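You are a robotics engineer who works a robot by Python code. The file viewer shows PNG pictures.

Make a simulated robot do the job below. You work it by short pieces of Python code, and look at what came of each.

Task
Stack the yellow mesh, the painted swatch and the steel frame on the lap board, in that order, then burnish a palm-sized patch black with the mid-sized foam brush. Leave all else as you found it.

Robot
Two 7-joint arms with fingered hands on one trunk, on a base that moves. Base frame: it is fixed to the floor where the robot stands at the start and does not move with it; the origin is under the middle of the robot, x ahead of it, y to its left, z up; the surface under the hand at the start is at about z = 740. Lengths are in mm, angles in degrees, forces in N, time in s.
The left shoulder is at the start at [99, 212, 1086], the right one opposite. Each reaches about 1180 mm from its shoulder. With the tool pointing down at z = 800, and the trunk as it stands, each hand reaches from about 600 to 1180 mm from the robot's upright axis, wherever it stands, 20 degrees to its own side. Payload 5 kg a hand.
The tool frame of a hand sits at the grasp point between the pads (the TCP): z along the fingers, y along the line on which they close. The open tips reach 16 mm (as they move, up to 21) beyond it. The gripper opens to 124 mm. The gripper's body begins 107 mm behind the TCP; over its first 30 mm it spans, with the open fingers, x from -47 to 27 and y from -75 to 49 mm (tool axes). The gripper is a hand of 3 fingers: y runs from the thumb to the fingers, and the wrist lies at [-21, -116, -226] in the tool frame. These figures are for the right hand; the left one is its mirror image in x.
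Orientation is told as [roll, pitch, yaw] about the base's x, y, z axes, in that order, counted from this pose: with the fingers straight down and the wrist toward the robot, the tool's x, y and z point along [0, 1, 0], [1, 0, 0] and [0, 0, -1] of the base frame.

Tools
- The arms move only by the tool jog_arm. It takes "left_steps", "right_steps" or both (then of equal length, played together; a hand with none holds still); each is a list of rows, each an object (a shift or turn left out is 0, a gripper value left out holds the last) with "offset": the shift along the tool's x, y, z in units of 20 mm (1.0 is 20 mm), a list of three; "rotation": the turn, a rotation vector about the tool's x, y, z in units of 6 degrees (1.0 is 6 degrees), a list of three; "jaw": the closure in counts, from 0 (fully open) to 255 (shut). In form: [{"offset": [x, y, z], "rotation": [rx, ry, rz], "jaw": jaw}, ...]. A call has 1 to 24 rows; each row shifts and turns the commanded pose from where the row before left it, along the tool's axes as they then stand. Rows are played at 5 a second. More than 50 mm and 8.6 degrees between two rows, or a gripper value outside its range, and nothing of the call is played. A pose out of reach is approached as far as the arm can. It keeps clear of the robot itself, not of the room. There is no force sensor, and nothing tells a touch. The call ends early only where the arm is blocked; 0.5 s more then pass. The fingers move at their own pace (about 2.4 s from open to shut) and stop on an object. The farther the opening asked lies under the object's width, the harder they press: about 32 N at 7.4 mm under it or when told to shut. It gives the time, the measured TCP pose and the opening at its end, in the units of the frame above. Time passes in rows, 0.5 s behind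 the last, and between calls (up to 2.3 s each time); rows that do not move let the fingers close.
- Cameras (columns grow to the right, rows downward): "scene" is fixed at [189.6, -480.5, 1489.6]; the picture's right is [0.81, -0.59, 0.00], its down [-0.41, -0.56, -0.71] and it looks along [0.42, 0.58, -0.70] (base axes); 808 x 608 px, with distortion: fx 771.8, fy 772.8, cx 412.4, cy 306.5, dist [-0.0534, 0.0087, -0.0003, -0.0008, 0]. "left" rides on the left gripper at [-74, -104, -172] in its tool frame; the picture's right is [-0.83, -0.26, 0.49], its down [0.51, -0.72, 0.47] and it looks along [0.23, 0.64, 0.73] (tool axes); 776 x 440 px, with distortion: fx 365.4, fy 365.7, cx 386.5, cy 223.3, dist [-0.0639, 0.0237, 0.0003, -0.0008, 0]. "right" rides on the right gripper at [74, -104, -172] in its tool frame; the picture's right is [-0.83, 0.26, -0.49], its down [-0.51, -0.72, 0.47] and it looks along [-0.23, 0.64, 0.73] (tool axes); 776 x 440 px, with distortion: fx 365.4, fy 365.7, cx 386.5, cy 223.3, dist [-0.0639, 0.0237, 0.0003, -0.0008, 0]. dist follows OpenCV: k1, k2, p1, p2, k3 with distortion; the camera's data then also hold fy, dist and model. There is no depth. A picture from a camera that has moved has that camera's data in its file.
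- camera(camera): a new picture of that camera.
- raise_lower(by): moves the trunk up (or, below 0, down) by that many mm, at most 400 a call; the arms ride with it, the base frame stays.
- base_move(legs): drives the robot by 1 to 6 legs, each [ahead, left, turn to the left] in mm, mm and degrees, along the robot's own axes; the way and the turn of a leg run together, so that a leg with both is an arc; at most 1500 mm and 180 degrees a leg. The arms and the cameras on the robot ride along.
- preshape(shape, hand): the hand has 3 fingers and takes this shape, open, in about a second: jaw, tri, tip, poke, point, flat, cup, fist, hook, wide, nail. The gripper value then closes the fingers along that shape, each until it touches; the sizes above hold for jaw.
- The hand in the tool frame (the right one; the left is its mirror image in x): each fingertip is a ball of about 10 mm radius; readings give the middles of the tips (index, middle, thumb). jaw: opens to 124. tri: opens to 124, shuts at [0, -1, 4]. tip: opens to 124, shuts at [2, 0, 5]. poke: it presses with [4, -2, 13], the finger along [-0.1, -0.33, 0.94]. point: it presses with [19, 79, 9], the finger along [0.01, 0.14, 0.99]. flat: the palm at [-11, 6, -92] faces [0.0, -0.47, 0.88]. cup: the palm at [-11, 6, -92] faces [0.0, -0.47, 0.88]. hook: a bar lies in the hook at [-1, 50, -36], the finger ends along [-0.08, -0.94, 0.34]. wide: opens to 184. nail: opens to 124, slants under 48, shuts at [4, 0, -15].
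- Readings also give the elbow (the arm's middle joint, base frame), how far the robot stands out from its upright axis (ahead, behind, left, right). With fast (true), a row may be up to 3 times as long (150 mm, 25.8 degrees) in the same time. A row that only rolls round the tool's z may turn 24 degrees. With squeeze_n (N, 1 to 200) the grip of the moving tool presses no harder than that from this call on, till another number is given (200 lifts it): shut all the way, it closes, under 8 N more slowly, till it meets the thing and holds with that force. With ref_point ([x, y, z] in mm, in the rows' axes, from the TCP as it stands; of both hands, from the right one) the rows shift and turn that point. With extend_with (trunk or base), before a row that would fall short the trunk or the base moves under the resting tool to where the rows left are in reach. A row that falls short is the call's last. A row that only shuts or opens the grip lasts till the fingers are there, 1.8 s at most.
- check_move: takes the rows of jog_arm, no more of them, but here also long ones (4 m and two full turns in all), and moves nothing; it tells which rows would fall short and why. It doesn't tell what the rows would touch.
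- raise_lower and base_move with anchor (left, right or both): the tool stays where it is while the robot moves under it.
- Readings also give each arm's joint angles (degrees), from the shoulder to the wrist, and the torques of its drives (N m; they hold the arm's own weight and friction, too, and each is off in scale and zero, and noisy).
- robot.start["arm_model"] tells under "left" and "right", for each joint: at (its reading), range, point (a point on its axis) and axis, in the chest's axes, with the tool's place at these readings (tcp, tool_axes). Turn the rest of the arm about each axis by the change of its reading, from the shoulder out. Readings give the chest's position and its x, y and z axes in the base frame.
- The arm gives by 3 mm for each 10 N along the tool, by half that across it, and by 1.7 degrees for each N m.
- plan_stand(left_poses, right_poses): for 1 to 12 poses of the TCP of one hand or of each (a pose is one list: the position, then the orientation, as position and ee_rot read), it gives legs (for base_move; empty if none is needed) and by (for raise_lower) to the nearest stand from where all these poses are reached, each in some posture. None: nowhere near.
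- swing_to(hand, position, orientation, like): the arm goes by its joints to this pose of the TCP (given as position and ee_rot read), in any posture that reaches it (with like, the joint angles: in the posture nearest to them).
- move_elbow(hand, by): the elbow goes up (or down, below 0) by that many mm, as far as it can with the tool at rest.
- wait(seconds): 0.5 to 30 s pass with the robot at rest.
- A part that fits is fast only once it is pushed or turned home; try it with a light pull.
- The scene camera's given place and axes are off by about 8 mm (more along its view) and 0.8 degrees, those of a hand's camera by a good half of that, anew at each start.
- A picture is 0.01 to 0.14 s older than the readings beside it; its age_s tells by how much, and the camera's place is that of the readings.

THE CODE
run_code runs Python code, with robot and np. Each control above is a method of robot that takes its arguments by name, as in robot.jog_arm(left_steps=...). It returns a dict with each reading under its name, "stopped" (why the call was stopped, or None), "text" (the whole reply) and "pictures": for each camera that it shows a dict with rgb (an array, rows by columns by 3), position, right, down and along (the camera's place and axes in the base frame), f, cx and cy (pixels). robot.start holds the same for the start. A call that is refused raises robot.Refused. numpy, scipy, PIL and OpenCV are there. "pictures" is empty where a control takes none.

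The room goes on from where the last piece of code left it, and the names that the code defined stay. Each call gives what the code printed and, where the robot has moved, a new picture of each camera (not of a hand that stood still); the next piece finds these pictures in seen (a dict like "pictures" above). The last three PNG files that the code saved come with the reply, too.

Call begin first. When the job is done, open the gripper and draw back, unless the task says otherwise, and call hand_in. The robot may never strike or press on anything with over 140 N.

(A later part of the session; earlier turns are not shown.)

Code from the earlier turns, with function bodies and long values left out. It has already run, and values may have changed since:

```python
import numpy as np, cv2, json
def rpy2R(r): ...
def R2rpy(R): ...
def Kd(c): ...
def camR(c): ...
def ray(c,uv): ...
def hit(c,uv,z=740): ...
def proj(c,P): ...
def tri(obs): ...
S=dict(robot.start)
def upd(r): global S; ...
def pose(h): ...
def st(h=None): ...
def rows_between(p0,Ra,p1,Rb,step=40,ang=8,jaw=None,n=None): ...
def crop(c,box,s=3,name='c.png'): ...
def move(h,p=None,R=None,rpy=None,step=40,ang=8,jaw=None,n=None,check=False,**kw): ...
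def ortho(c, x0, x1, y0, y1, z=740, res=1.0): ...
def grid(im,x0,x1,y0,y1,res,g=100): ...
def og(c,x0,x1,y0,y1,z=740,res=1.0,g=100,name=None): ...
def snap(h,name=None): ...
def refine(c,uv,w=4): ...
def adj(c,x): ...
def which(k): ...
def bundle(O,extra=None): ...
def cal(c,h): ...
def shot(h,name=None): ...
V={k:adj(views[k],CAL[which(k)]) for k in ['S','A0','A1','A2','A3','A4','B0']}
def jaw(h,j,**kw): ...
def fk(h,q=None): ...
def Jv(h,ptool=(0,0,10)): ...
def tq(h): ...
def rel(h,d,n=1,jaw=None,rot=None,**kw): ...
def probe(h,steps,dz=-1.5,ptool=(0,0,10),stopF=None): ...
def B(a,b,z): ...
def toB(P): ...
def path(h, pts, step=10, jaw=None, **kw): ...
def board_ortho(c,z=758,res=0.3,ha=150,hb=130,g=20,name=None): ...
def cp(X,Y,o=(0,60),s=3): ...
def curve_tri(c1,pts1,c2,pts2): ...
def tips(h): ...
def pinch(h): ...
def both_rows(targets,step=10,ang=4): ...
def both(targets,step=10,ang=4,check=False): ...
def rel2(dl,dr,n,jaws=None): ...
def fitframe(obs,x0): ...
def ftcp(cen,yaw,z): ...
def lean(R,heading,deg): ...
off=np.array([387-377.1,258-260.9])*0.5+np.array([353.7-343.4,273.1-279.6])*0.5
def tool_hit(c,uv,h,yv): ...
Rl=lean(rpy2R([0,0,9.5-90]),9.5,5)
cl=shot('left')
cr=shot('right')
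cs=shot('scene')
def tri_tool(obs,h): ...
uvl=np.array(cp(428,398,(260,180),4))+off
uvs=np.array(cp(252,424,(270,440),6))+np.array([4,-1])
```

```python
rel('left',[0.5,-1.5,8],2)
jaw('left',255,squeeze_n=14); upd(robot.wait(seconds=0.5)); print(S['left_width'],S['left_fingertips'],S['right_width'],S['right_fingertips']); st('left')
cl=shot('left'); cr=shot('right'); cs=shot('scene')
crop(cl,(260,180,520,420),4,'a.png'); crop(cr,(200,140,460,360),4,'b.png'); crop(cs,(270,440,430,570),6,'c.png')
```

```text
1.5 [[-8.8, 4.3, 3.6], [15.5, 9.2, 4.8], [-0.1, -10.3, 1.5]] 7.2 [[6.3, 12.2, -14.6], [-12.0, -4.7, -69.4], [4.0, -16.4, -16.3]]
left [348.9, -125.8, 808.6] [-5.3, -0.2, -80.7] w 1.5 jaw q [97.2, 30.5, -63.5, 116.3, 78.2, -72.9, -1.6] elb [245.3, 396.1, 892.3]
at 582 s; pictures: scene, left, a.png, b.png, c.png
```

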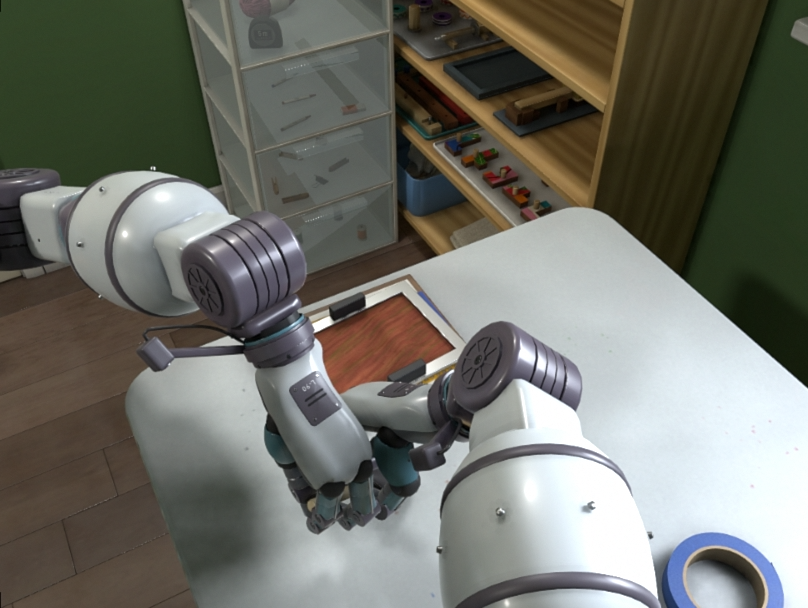

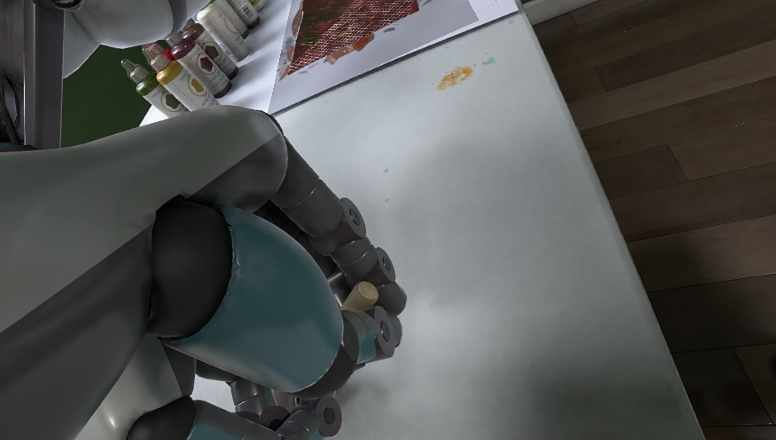

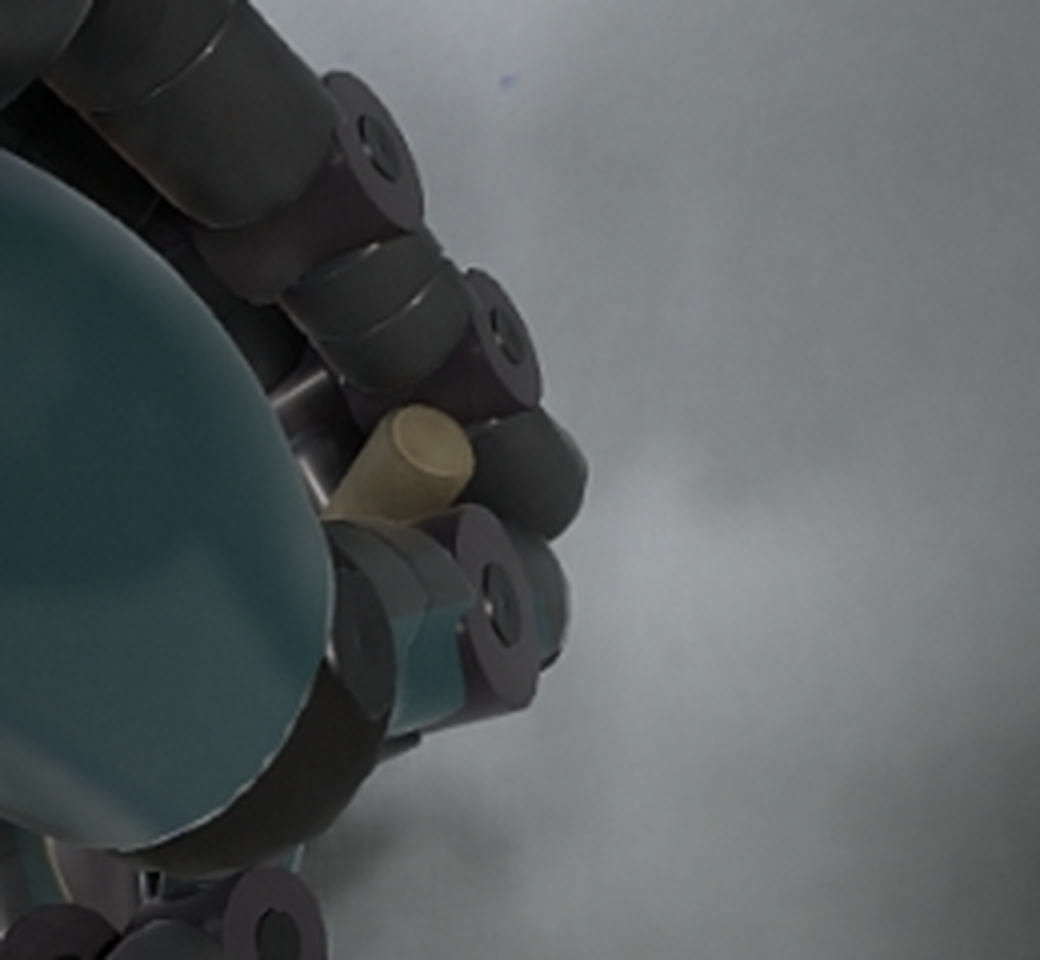

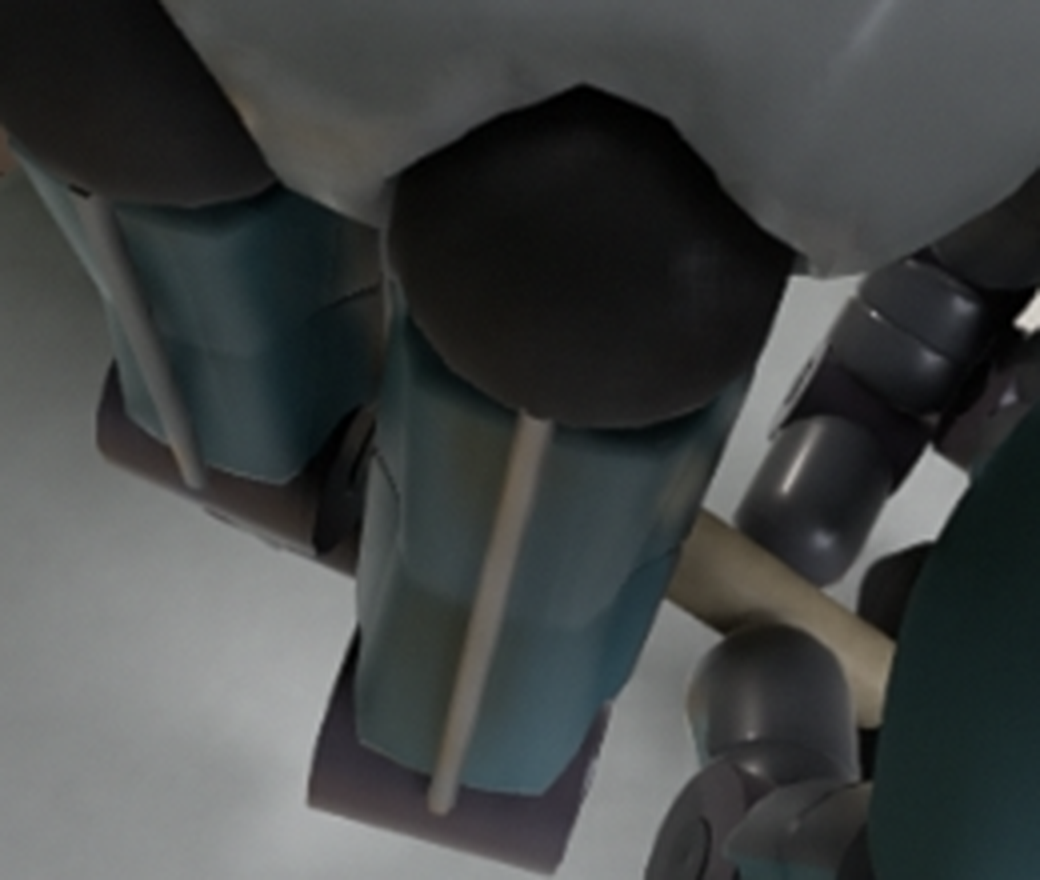

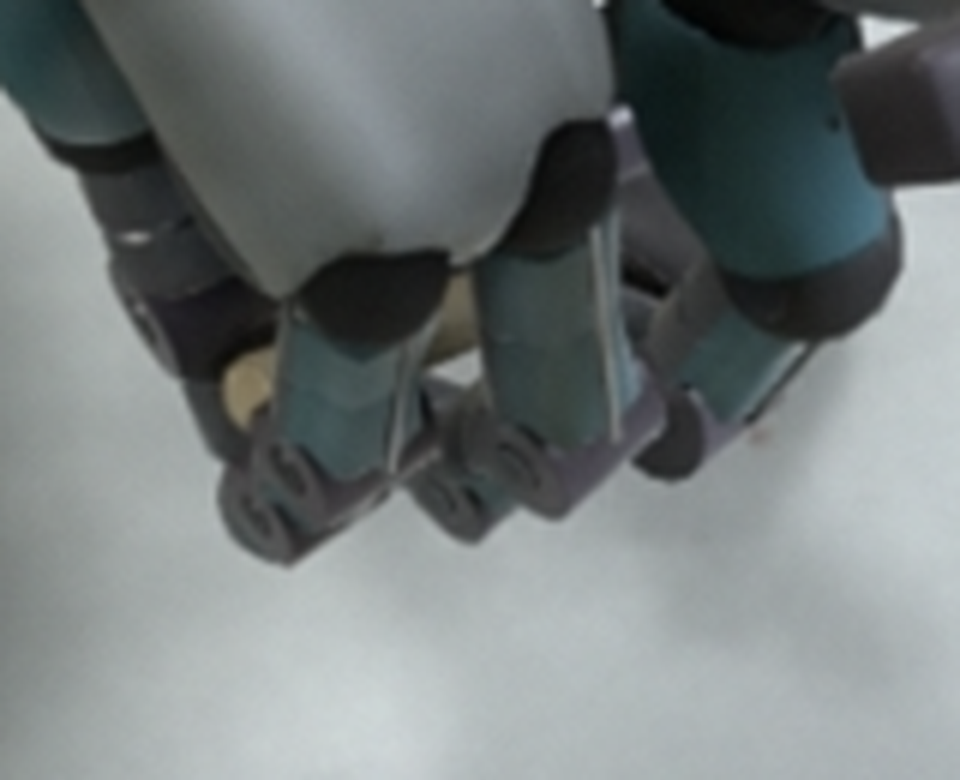

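```python
jaw('left',255,squeeze_n=25); print(S['left_width'],S['left_fingertips'])
jaw('right',215); print(S['left_width'],S['left_fingertips'],S['right_width'],S['right_fingertips'])
cl=shot('left'); cr=shot('right'); cs=shot('scene')
crop(cl,(260,180,520,420),4,'a.png'); crop(cr,(200,140,460,360),4,'b.png'); crop(cs,(270,440,430,570),6,'c.png')
```

```text
0.1 [[-11.9, 1.9, 3.8], [16.0, 3.3, 1.4], [0.8, -3.9, 1.3]]
0.1 [[-8.2, 1.9, 3.8], [15.6, 5.8, 3.6], [4.1, -1.6, 0.2]] 18.4 [[6.0, 20.2, -15.4], [-12.8, -4.4, -57.5], [2.2, -20.4, -16.5]]
at 584 s; pictures: scene, right, a.png, b.png, c.png
```

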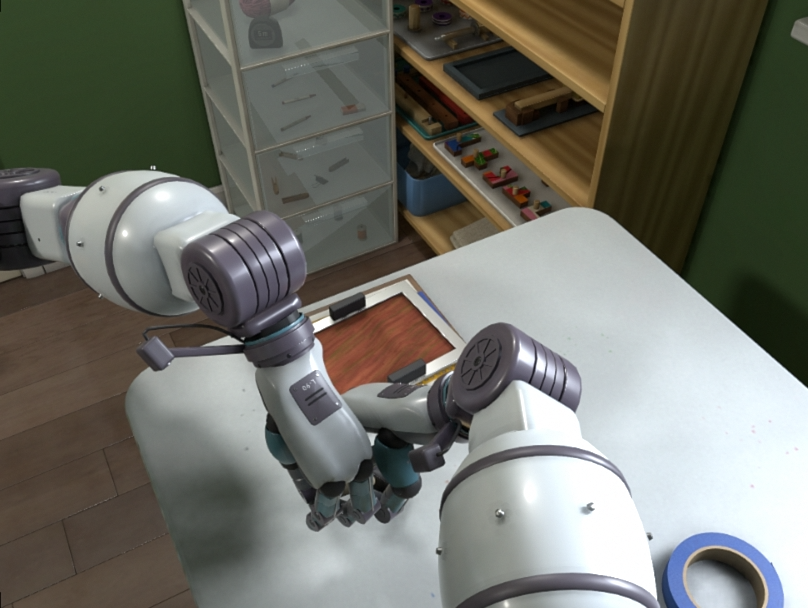

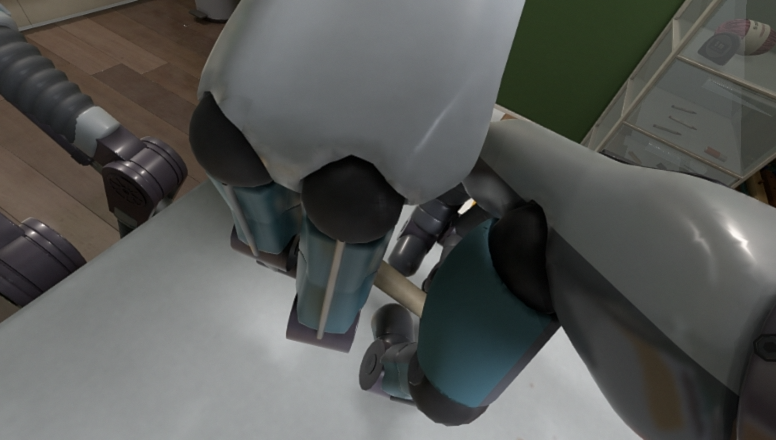

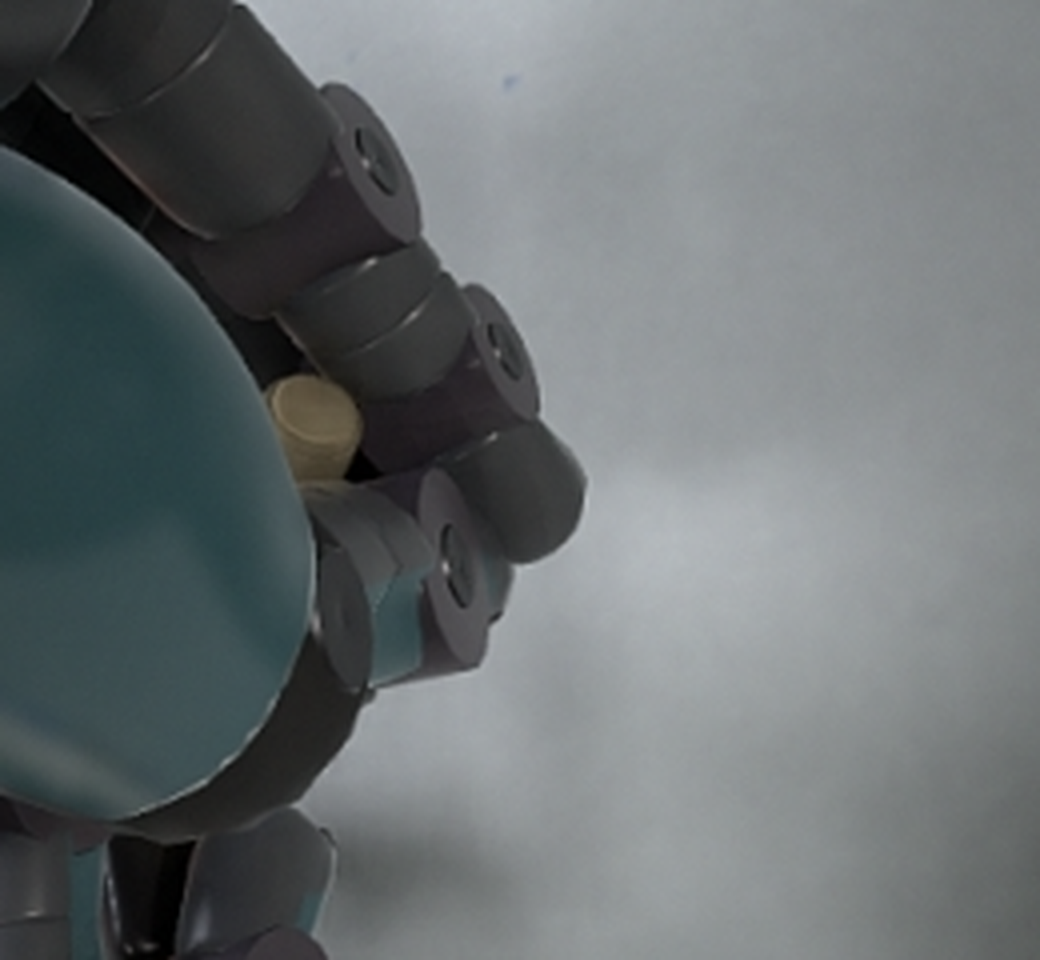

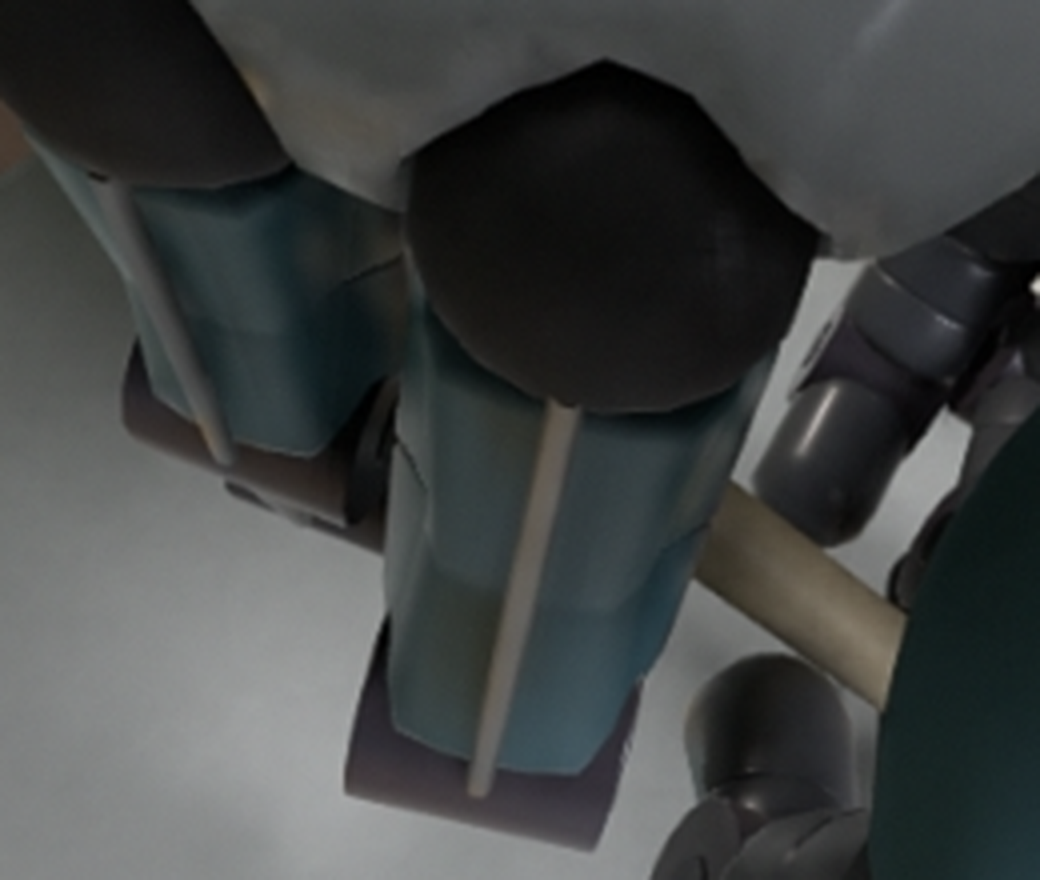

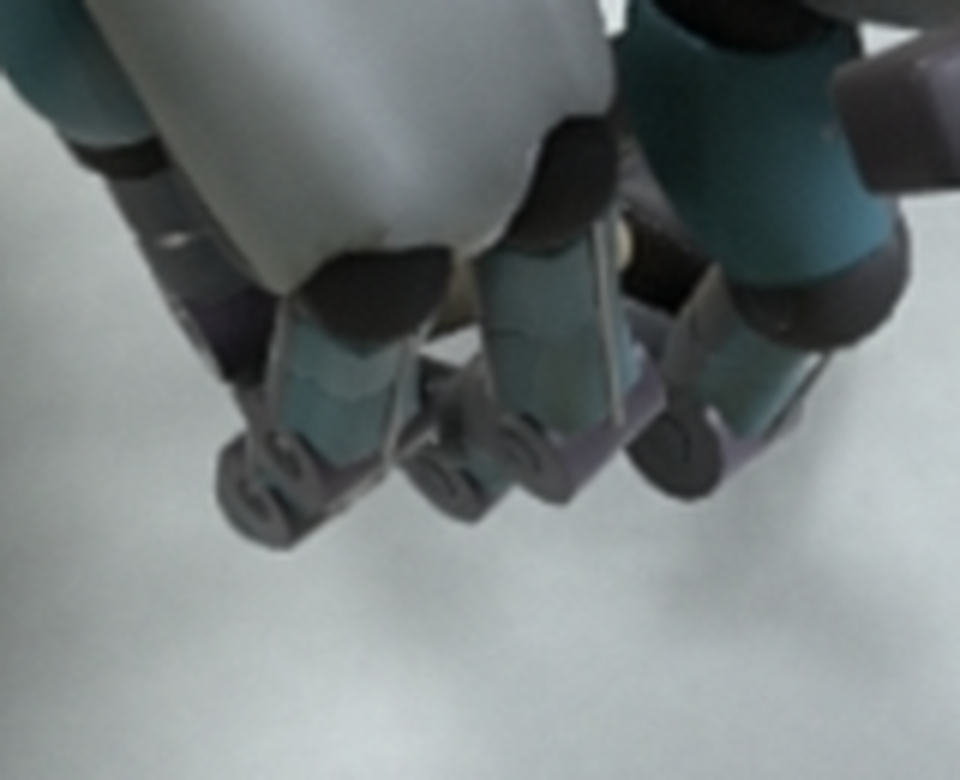

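```python
jaw('right',172)
p,R=pose('right')
rel('right',-R[:,2]*35+np.array([4,0,0]),5)
rel('right',[45,-10,40],4)
st('right')
cl=shot('left'); cr=shot('right'); cs=shot('scene')
crop(cl,(160,180,520,440),3,'a.png'); crop(cr,(200,180,520,440),3,'b.png'); crop(cs,(270,420,450,570),6,'c.png')
```

```text
right [453.8, -120.9, 850.3] [20.0, 0.2, 97.1] w 40.1 nail q [118.7, 40.4, -82.8, 88.8, 124.3, -81.3, -45.2] elb [239.9, -523.8, 1040.6]
at 588 s; pictures: scene, right, a.png, b.png, c.png
```

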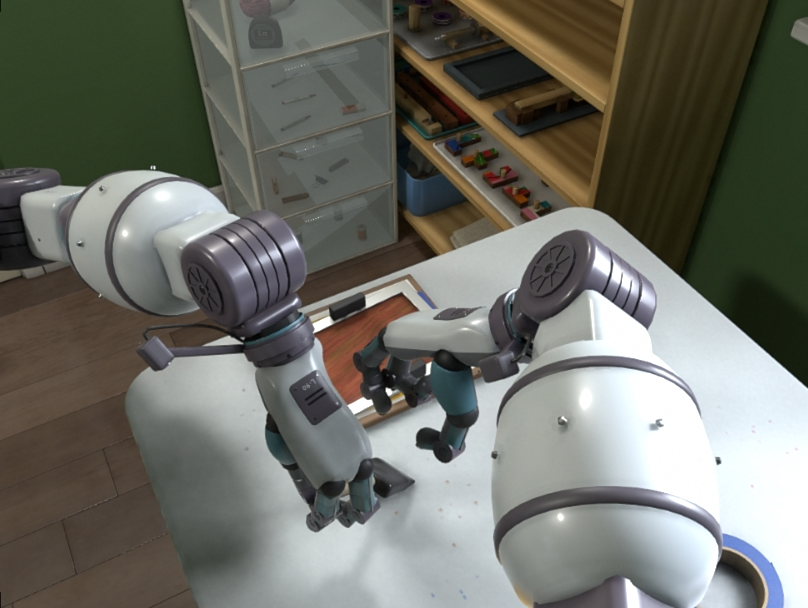

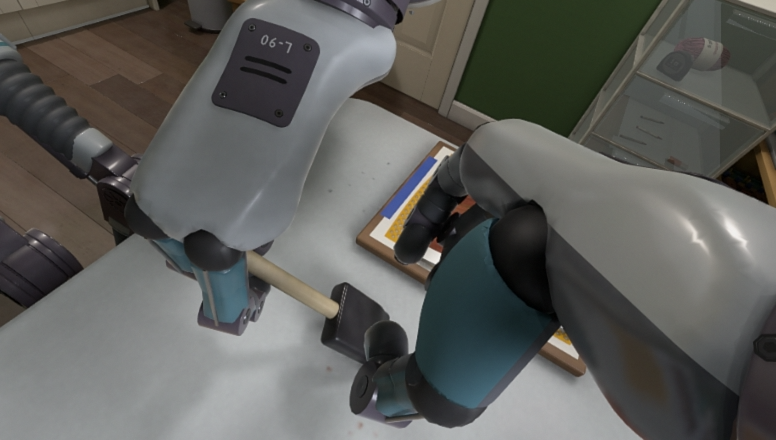

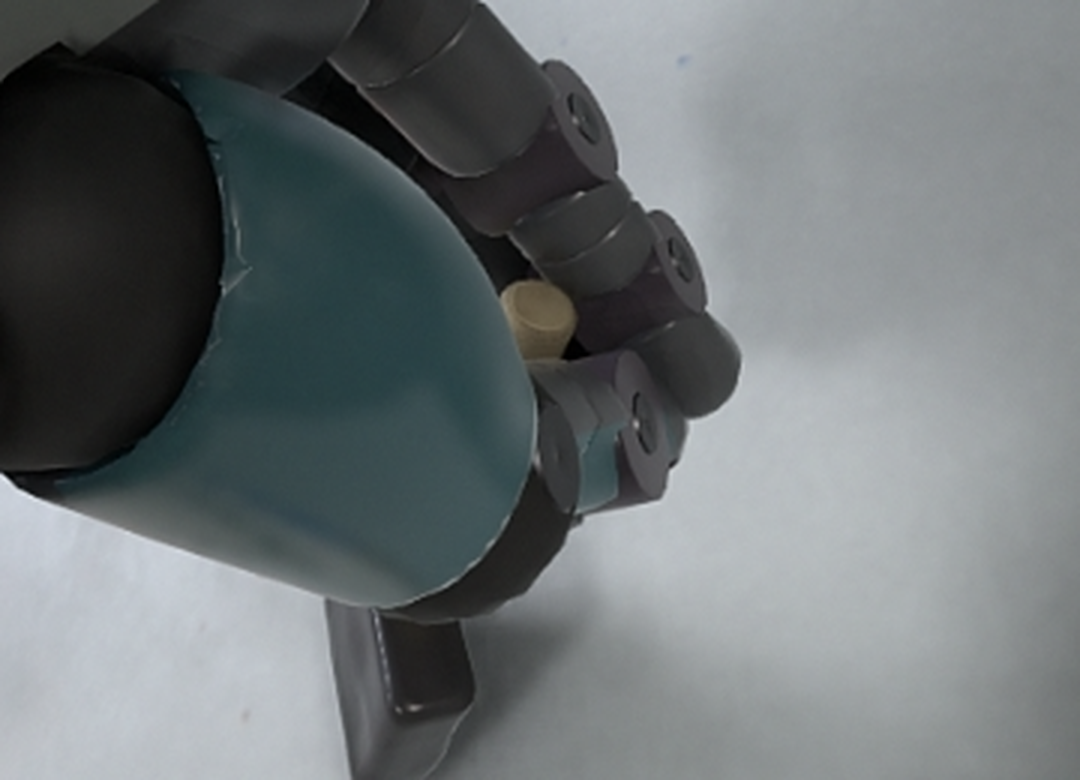

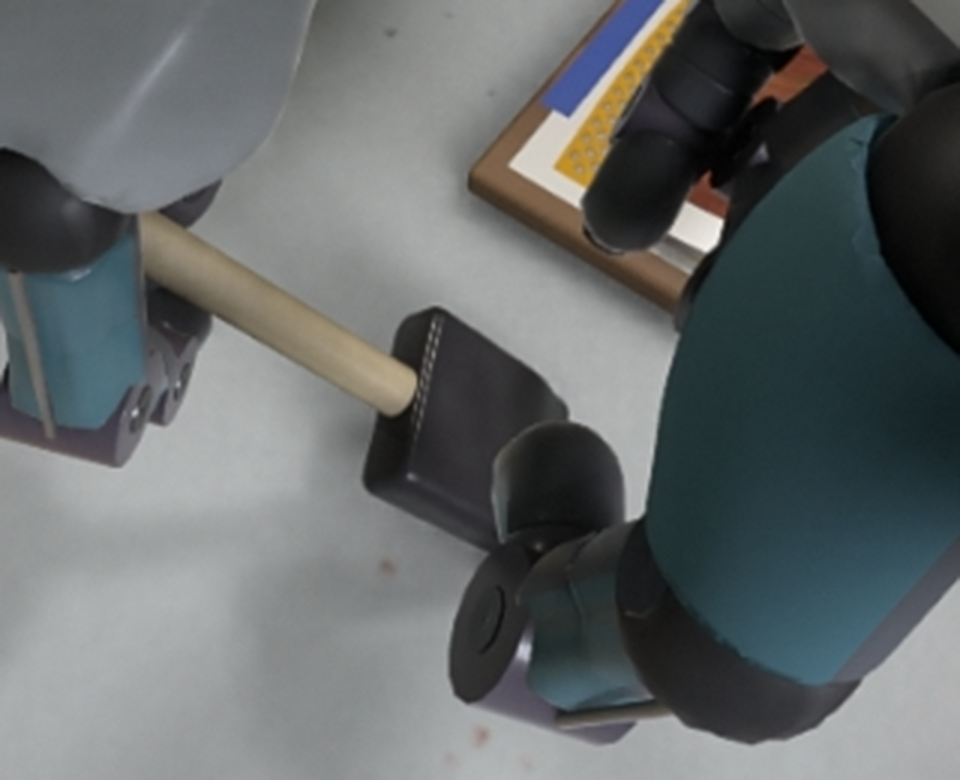

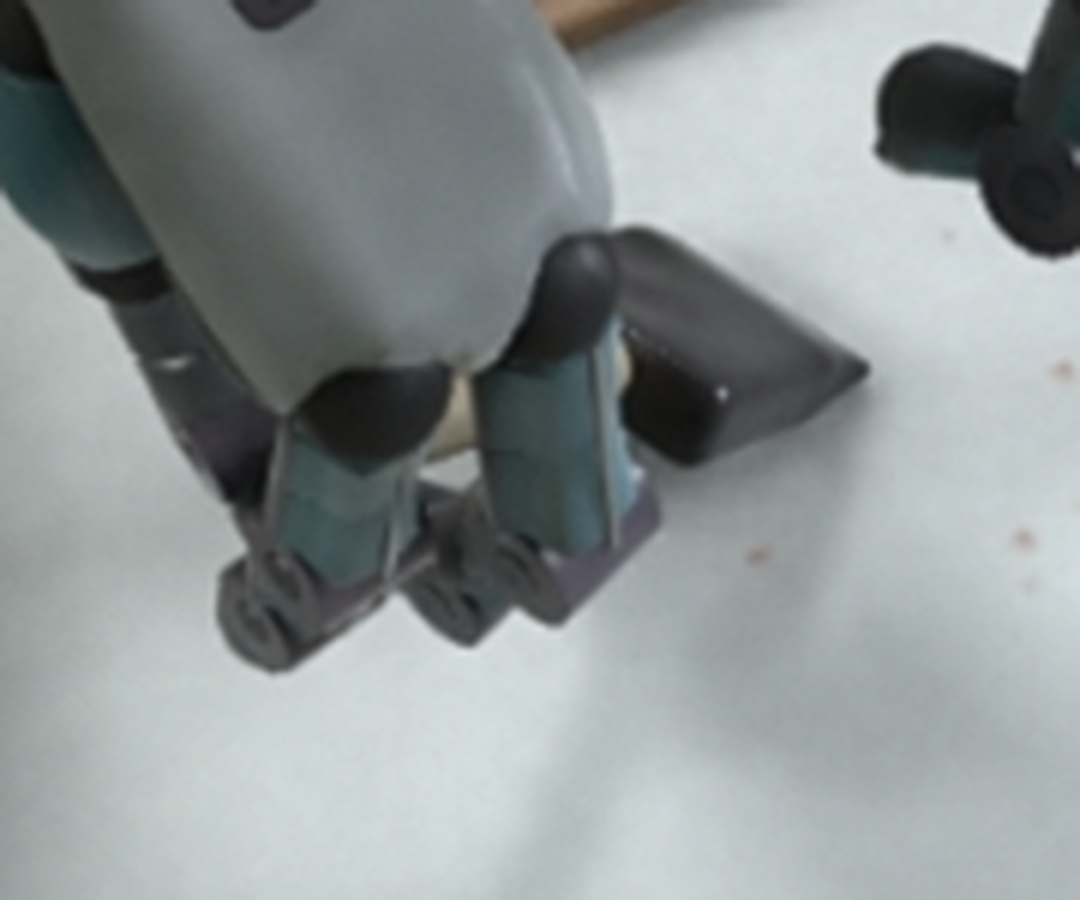

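```python
o1=(200,180);o2=(270,420)
print('rear right top',tri([(cr,cp(413,476,o1,3)),(cs,cp(722,392,o2,6))]))
print('rear right bot',tri([(cr,cp(366,486,o1,3)),(cs,cp(692,462,o2,6))]))
print('rear left top',tri([(cr,cp(440,311,o1,3)),(cl,cp(397,712,(160,180),3))]))
print('rear left bot',tri([(cr,cp(404,318,o1,3)),(cl,cp(473,700,(160,180),3))]))
print('tip right',hit(cs,cp(868,370,o2,6),742))
for uv in [cp(402,392,o1,3),cp(150,243,o1,3)]:
    print([np.round(hit(cr,uv,z),1) for z in (775,780,785,790,810,815,820,825)])
print('end',[np.round(pose('left')[0]+pose('left')[1]@tool_hit(cl,np.array(cp(545,305,(160,180),3))+off,'left',y),1) for y in (-6,-3,0,3)])
V['r_prop']=cr
upd(robot.preshape(shape='jaw',hand='right')); jaw('right',185); print(S['right_width'],S['right_fingertips'])
cr=shot('right'); crop(cr,(200,180,520,440),3,'b.png')
```

```text
rear right top (array([ 430.8, -128.2,  783.5]), [array([ 0.3, -1.7]), array([0.9, 0.7])])
rear right bot (array([ 420.8, -133. ,  776.6]), [array([ 0.3, -1.8]), array([1. , 0.8])])
rear left top (array([419.6, -85.7, 789.7]), [array([ 4.1, -2. ]), array([ 4.3, -5.4])])
rear left bot (array([409.9, -87.1, 778.8]), [array([ 3.4, -1.5]), array([ 3.3, -4.4])])
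tip right [ 469.4 -118.   742. ]
[array([ 417.1, -107.4,  775. ]), array([ 417.9, -109.6,  780. ]), array([ 418.7, -111.8,  785. ]), array([ 419.5, -114. ,  790. ]), array([ 422.7, -122.8,  810. ]), array([ 423.5, -125. ,  815. ]), array([ 424.3, -127.2,  820. ]), array([ 425.1, -129.4,  825. ])]
[array([ 335.2, -100.8,  775. ]), array([ 337.5, -103.1,  780. ]), array([ 339.8, -105.5,  785. ]), array([ 342.1, -107.8,  790. ]), array([ 351.4, -117.1,  810. ]), array([ 353.7, -119.4,  815. ]), array([ 356. , -121.7,  820. ]), array([ 358.3, -124.1,  825. ])]
end [array([ 343. , -120.2,  855.2]), array([ 345.2, -122.9,  851.1]), array([ 347.4, -125.6,  846.9]), array([ 349.6, -128.2,  842.8])]
33.7 [[8.0, 25.7, 4.4], [-16.4, 25.7, 4.5], [-0.4, -27.9, 3.6]]
at 591 s; pictures: scene, right, b.png
```

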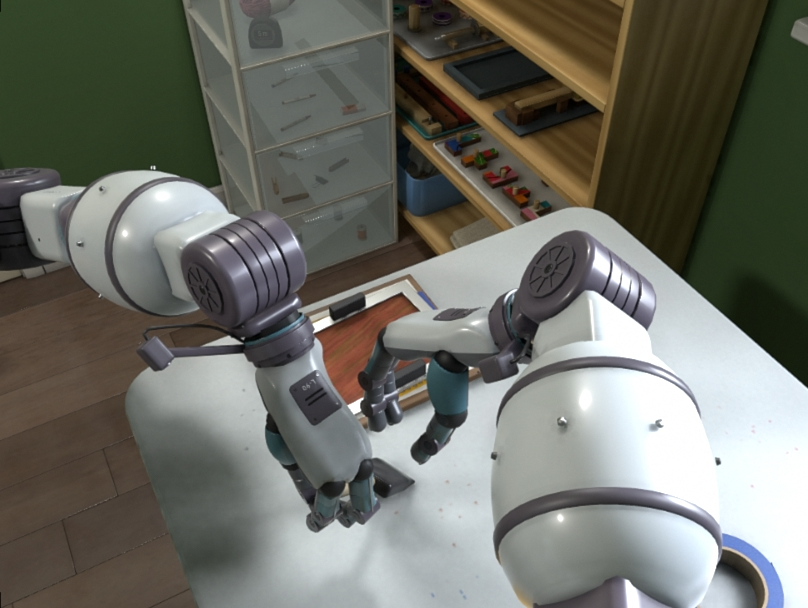

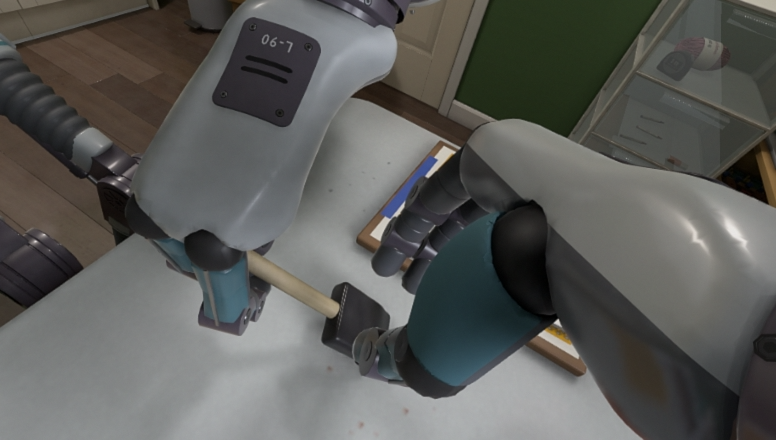

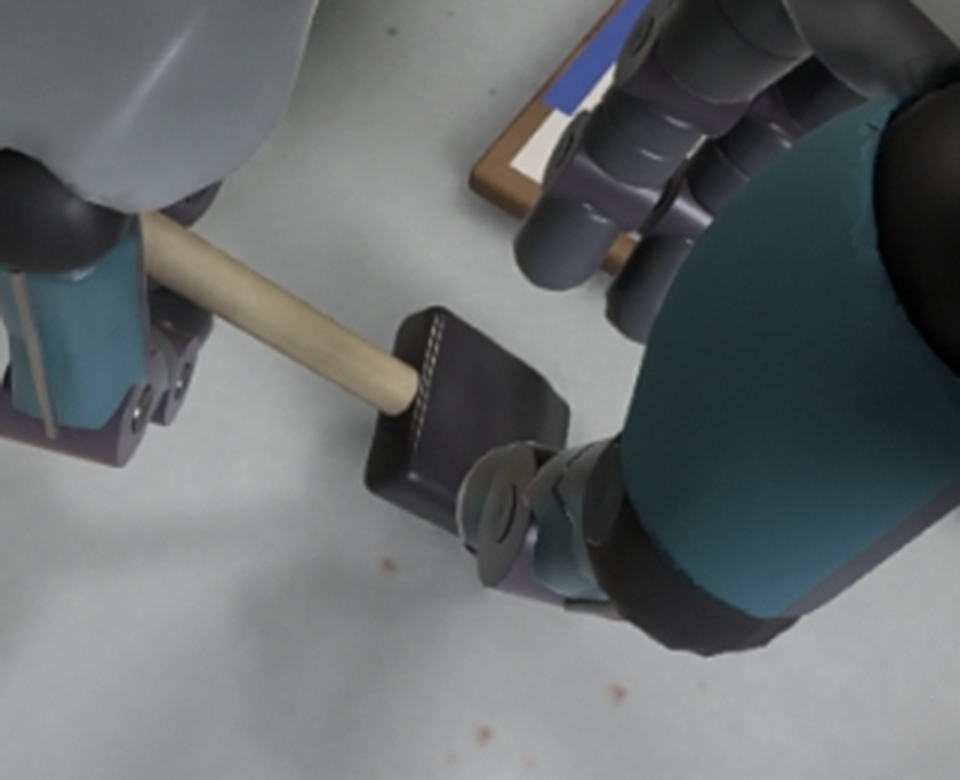

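```python
hd=15.0; sl=38.5
N=np.array([419.5,-109.5,782.]); d=np.array([np.cos(np.radians(hd))*np.cos(np.radians(sl)),np.sin(np.radians(hd))*np.cos(np.radians(sl)),-np.sin(np.radians(sl))])
Rg=lean(rpy2R([0,0,hd+90]),hd,30)
Pg=N+19.5*d-Rg@np.array([-4,-1,4.5])   # mid of the three tips on the head's mid-plane
print(Pg, move('right',Pg,R=Rg,check=True))
jaw('right',105); print(S['right_width'],S['right_fingertips'])
path('right',[(Pg-Rg[:,2]*55,Rg),(Pg-Rg[:,2]*25,Rg)],step=10); st('right')
cr=shot('right'); crop(cr,(200,180,520,440),3,'b.png'); cs=shot('scene'); crop(cs,(300,400,480,550),6,'c.png')
```

```text
[ 432.8 -104.9  775.8] every row is in reach
right fingertips at the last pose, as now bent (base frame): [[418.0, -82.0, 775.0], [438.0, -76.0, 763.0], [440.0, -132.0, 772.0]]
72.6 [[8.4, 44.9, 5.1], [-16.4, 45.8, 5.3], [-0.4, -47.0, 4.1]]
right [446.3, -100.7, 796.5] [29.8, -0.2, 105.1] w 72.7 jaw q [115.3, 32.8, -85.8, 79.2, 127.6, -89.5, -50.7] elb [271.3, -473.5, 1014.0]
at 594 s; pictures: scene, right, b.png, c.png
```

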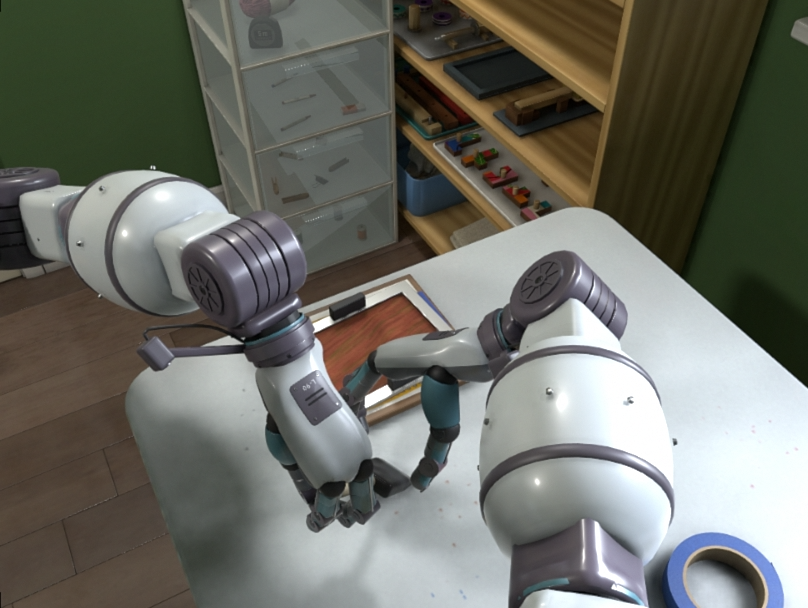

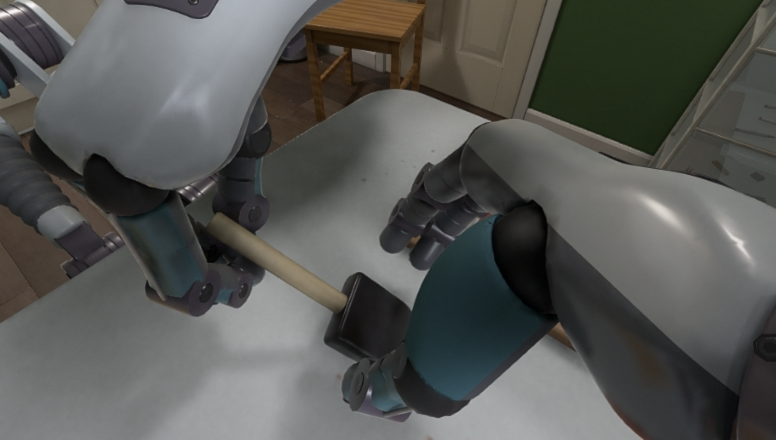

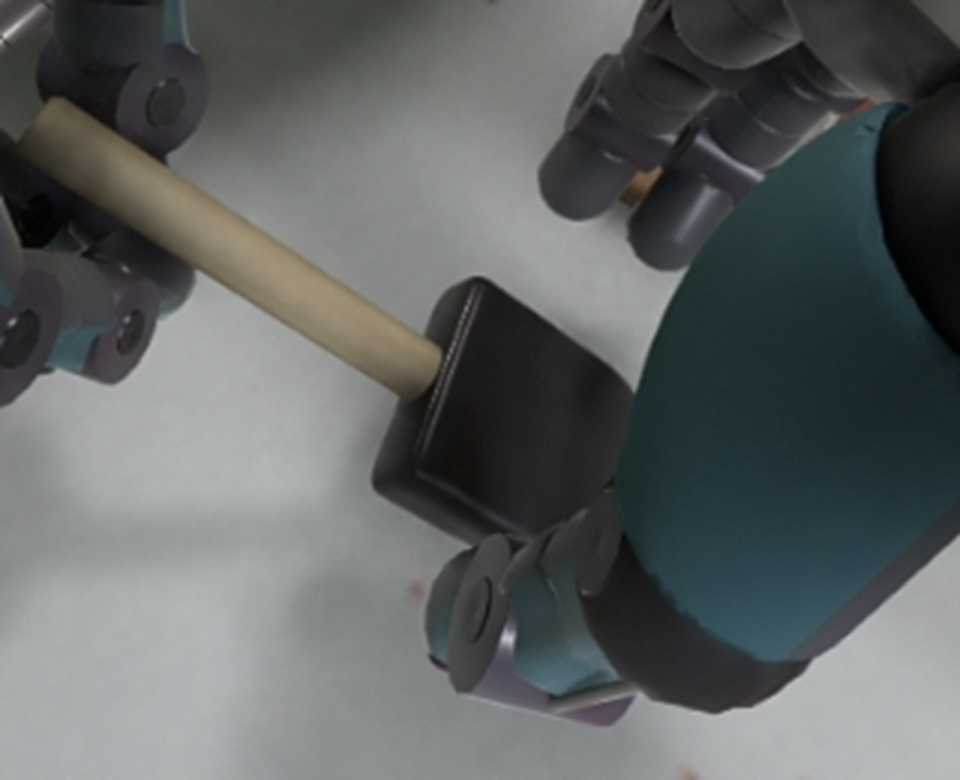

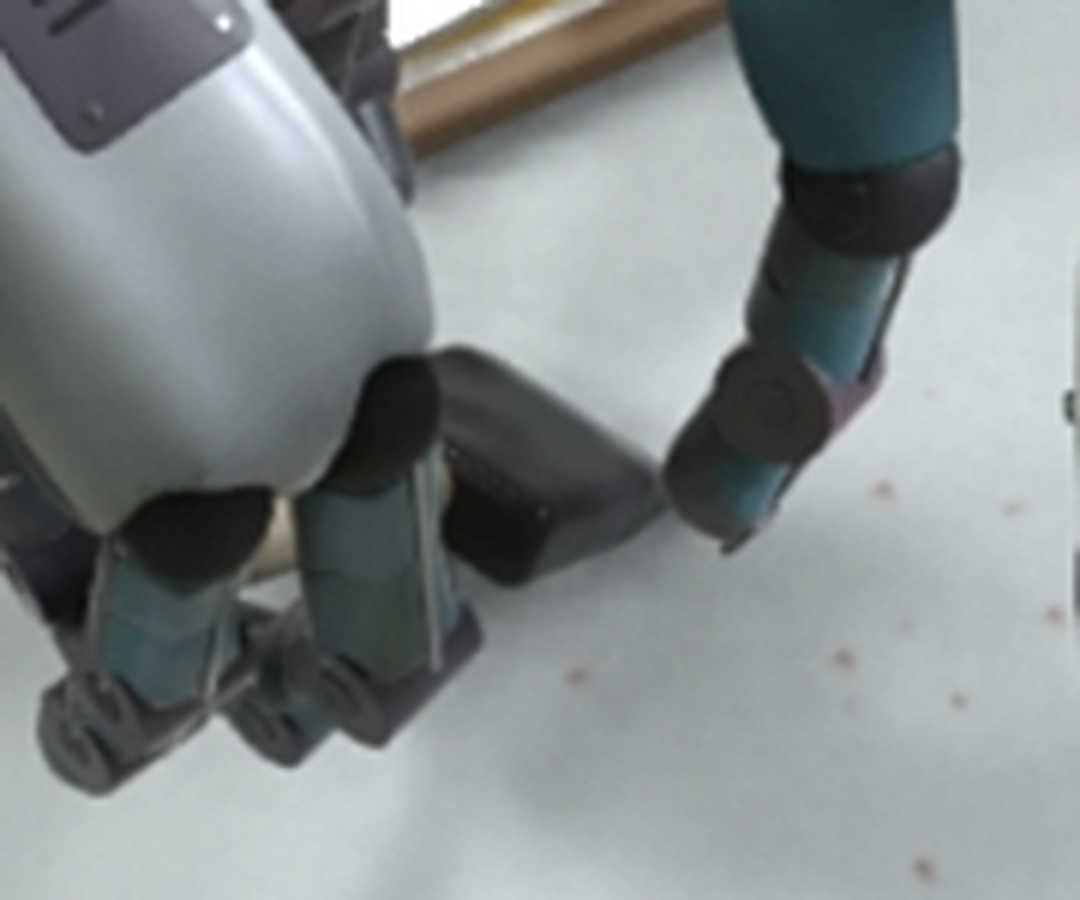

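```python
c0=V['r_prop']; o3=(300,400)
for nm,a,b,s in [('rrt',(413,476),(418,474),(542,513)),('rlt',(440,311),(478,281),None),('neck',(402,392),(423,375),None),('rrb',(366,486),(374,485),(512,584))]:
    print(nm,tri([(c0,cp(*a,o1,3)),(cr,cp(*b,o1,3))]))
print('thumb in scene',proj(cs,tips('right')[2]),cp(710,490,o3,6))
print('tips in cr',proj(cr,tips('right')),cp(580,178,o1,3),cp(668,230,o1,3))
print('end',[np.round(hit(cr,cp(38,125,o1,3),z),1) for z in (830,835,840,845)])
path('right',[(Pg,Rg)],step=6); st('right')
cr=shot('right'); crop(cr,(250,180,520,420),4,'b.png'); cs=shot('scene'); crop(cs,(300,400,480,550),6,'c.png')
cl=shot('left'); crop(cl,(160,280,420,440),4,'a.png')
```

```text
rrt (array([ 431.5, -130.9,  785.4]), [array([-0.3,  1. ]), array([ 0.4, -1.2])])
rlt (array([416.8, -86.9, 784.8]), [array([-0.3,  0.7]), array([ 0.4, -0.7])])
neck (array([ 418.2, -110.7,  780.9]), [array([-0.3,  0.9]), array([ 0.4, -1. ])])
rrb (array([ 420.7, -133.4,  772. ]), [array([-0.2,  0.8]), array([ 0.3, -0.9])])
thumb in scene [[421.3 480.1]] (417.9166666666667, 481.25)
tips in cr [[390.9 239.7]
 [420.5 256.6]
 [360.8 378.1]] (393.0, 239.0) (422.33333333333337, 256.3333333333333)
end [array([ 341.5, -126.2,  830. ]), array([ 346.5, -128.4,  835. ]), array([ 351.4, -130.6,  840. ]), array([ 356.4, -132.9,  845. ])]
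right [431.7, -106.6, 776.6] [30.2, 0.2, 105.3] w 72.7 jaw q [113.6, 34.0, -85.9, 81.3, 126.5, -88.5, -50.5] elb [264.9, -481.4, 1001.9]
at 596 s; pictures: scene, right, b.png, c.png, a.png
```

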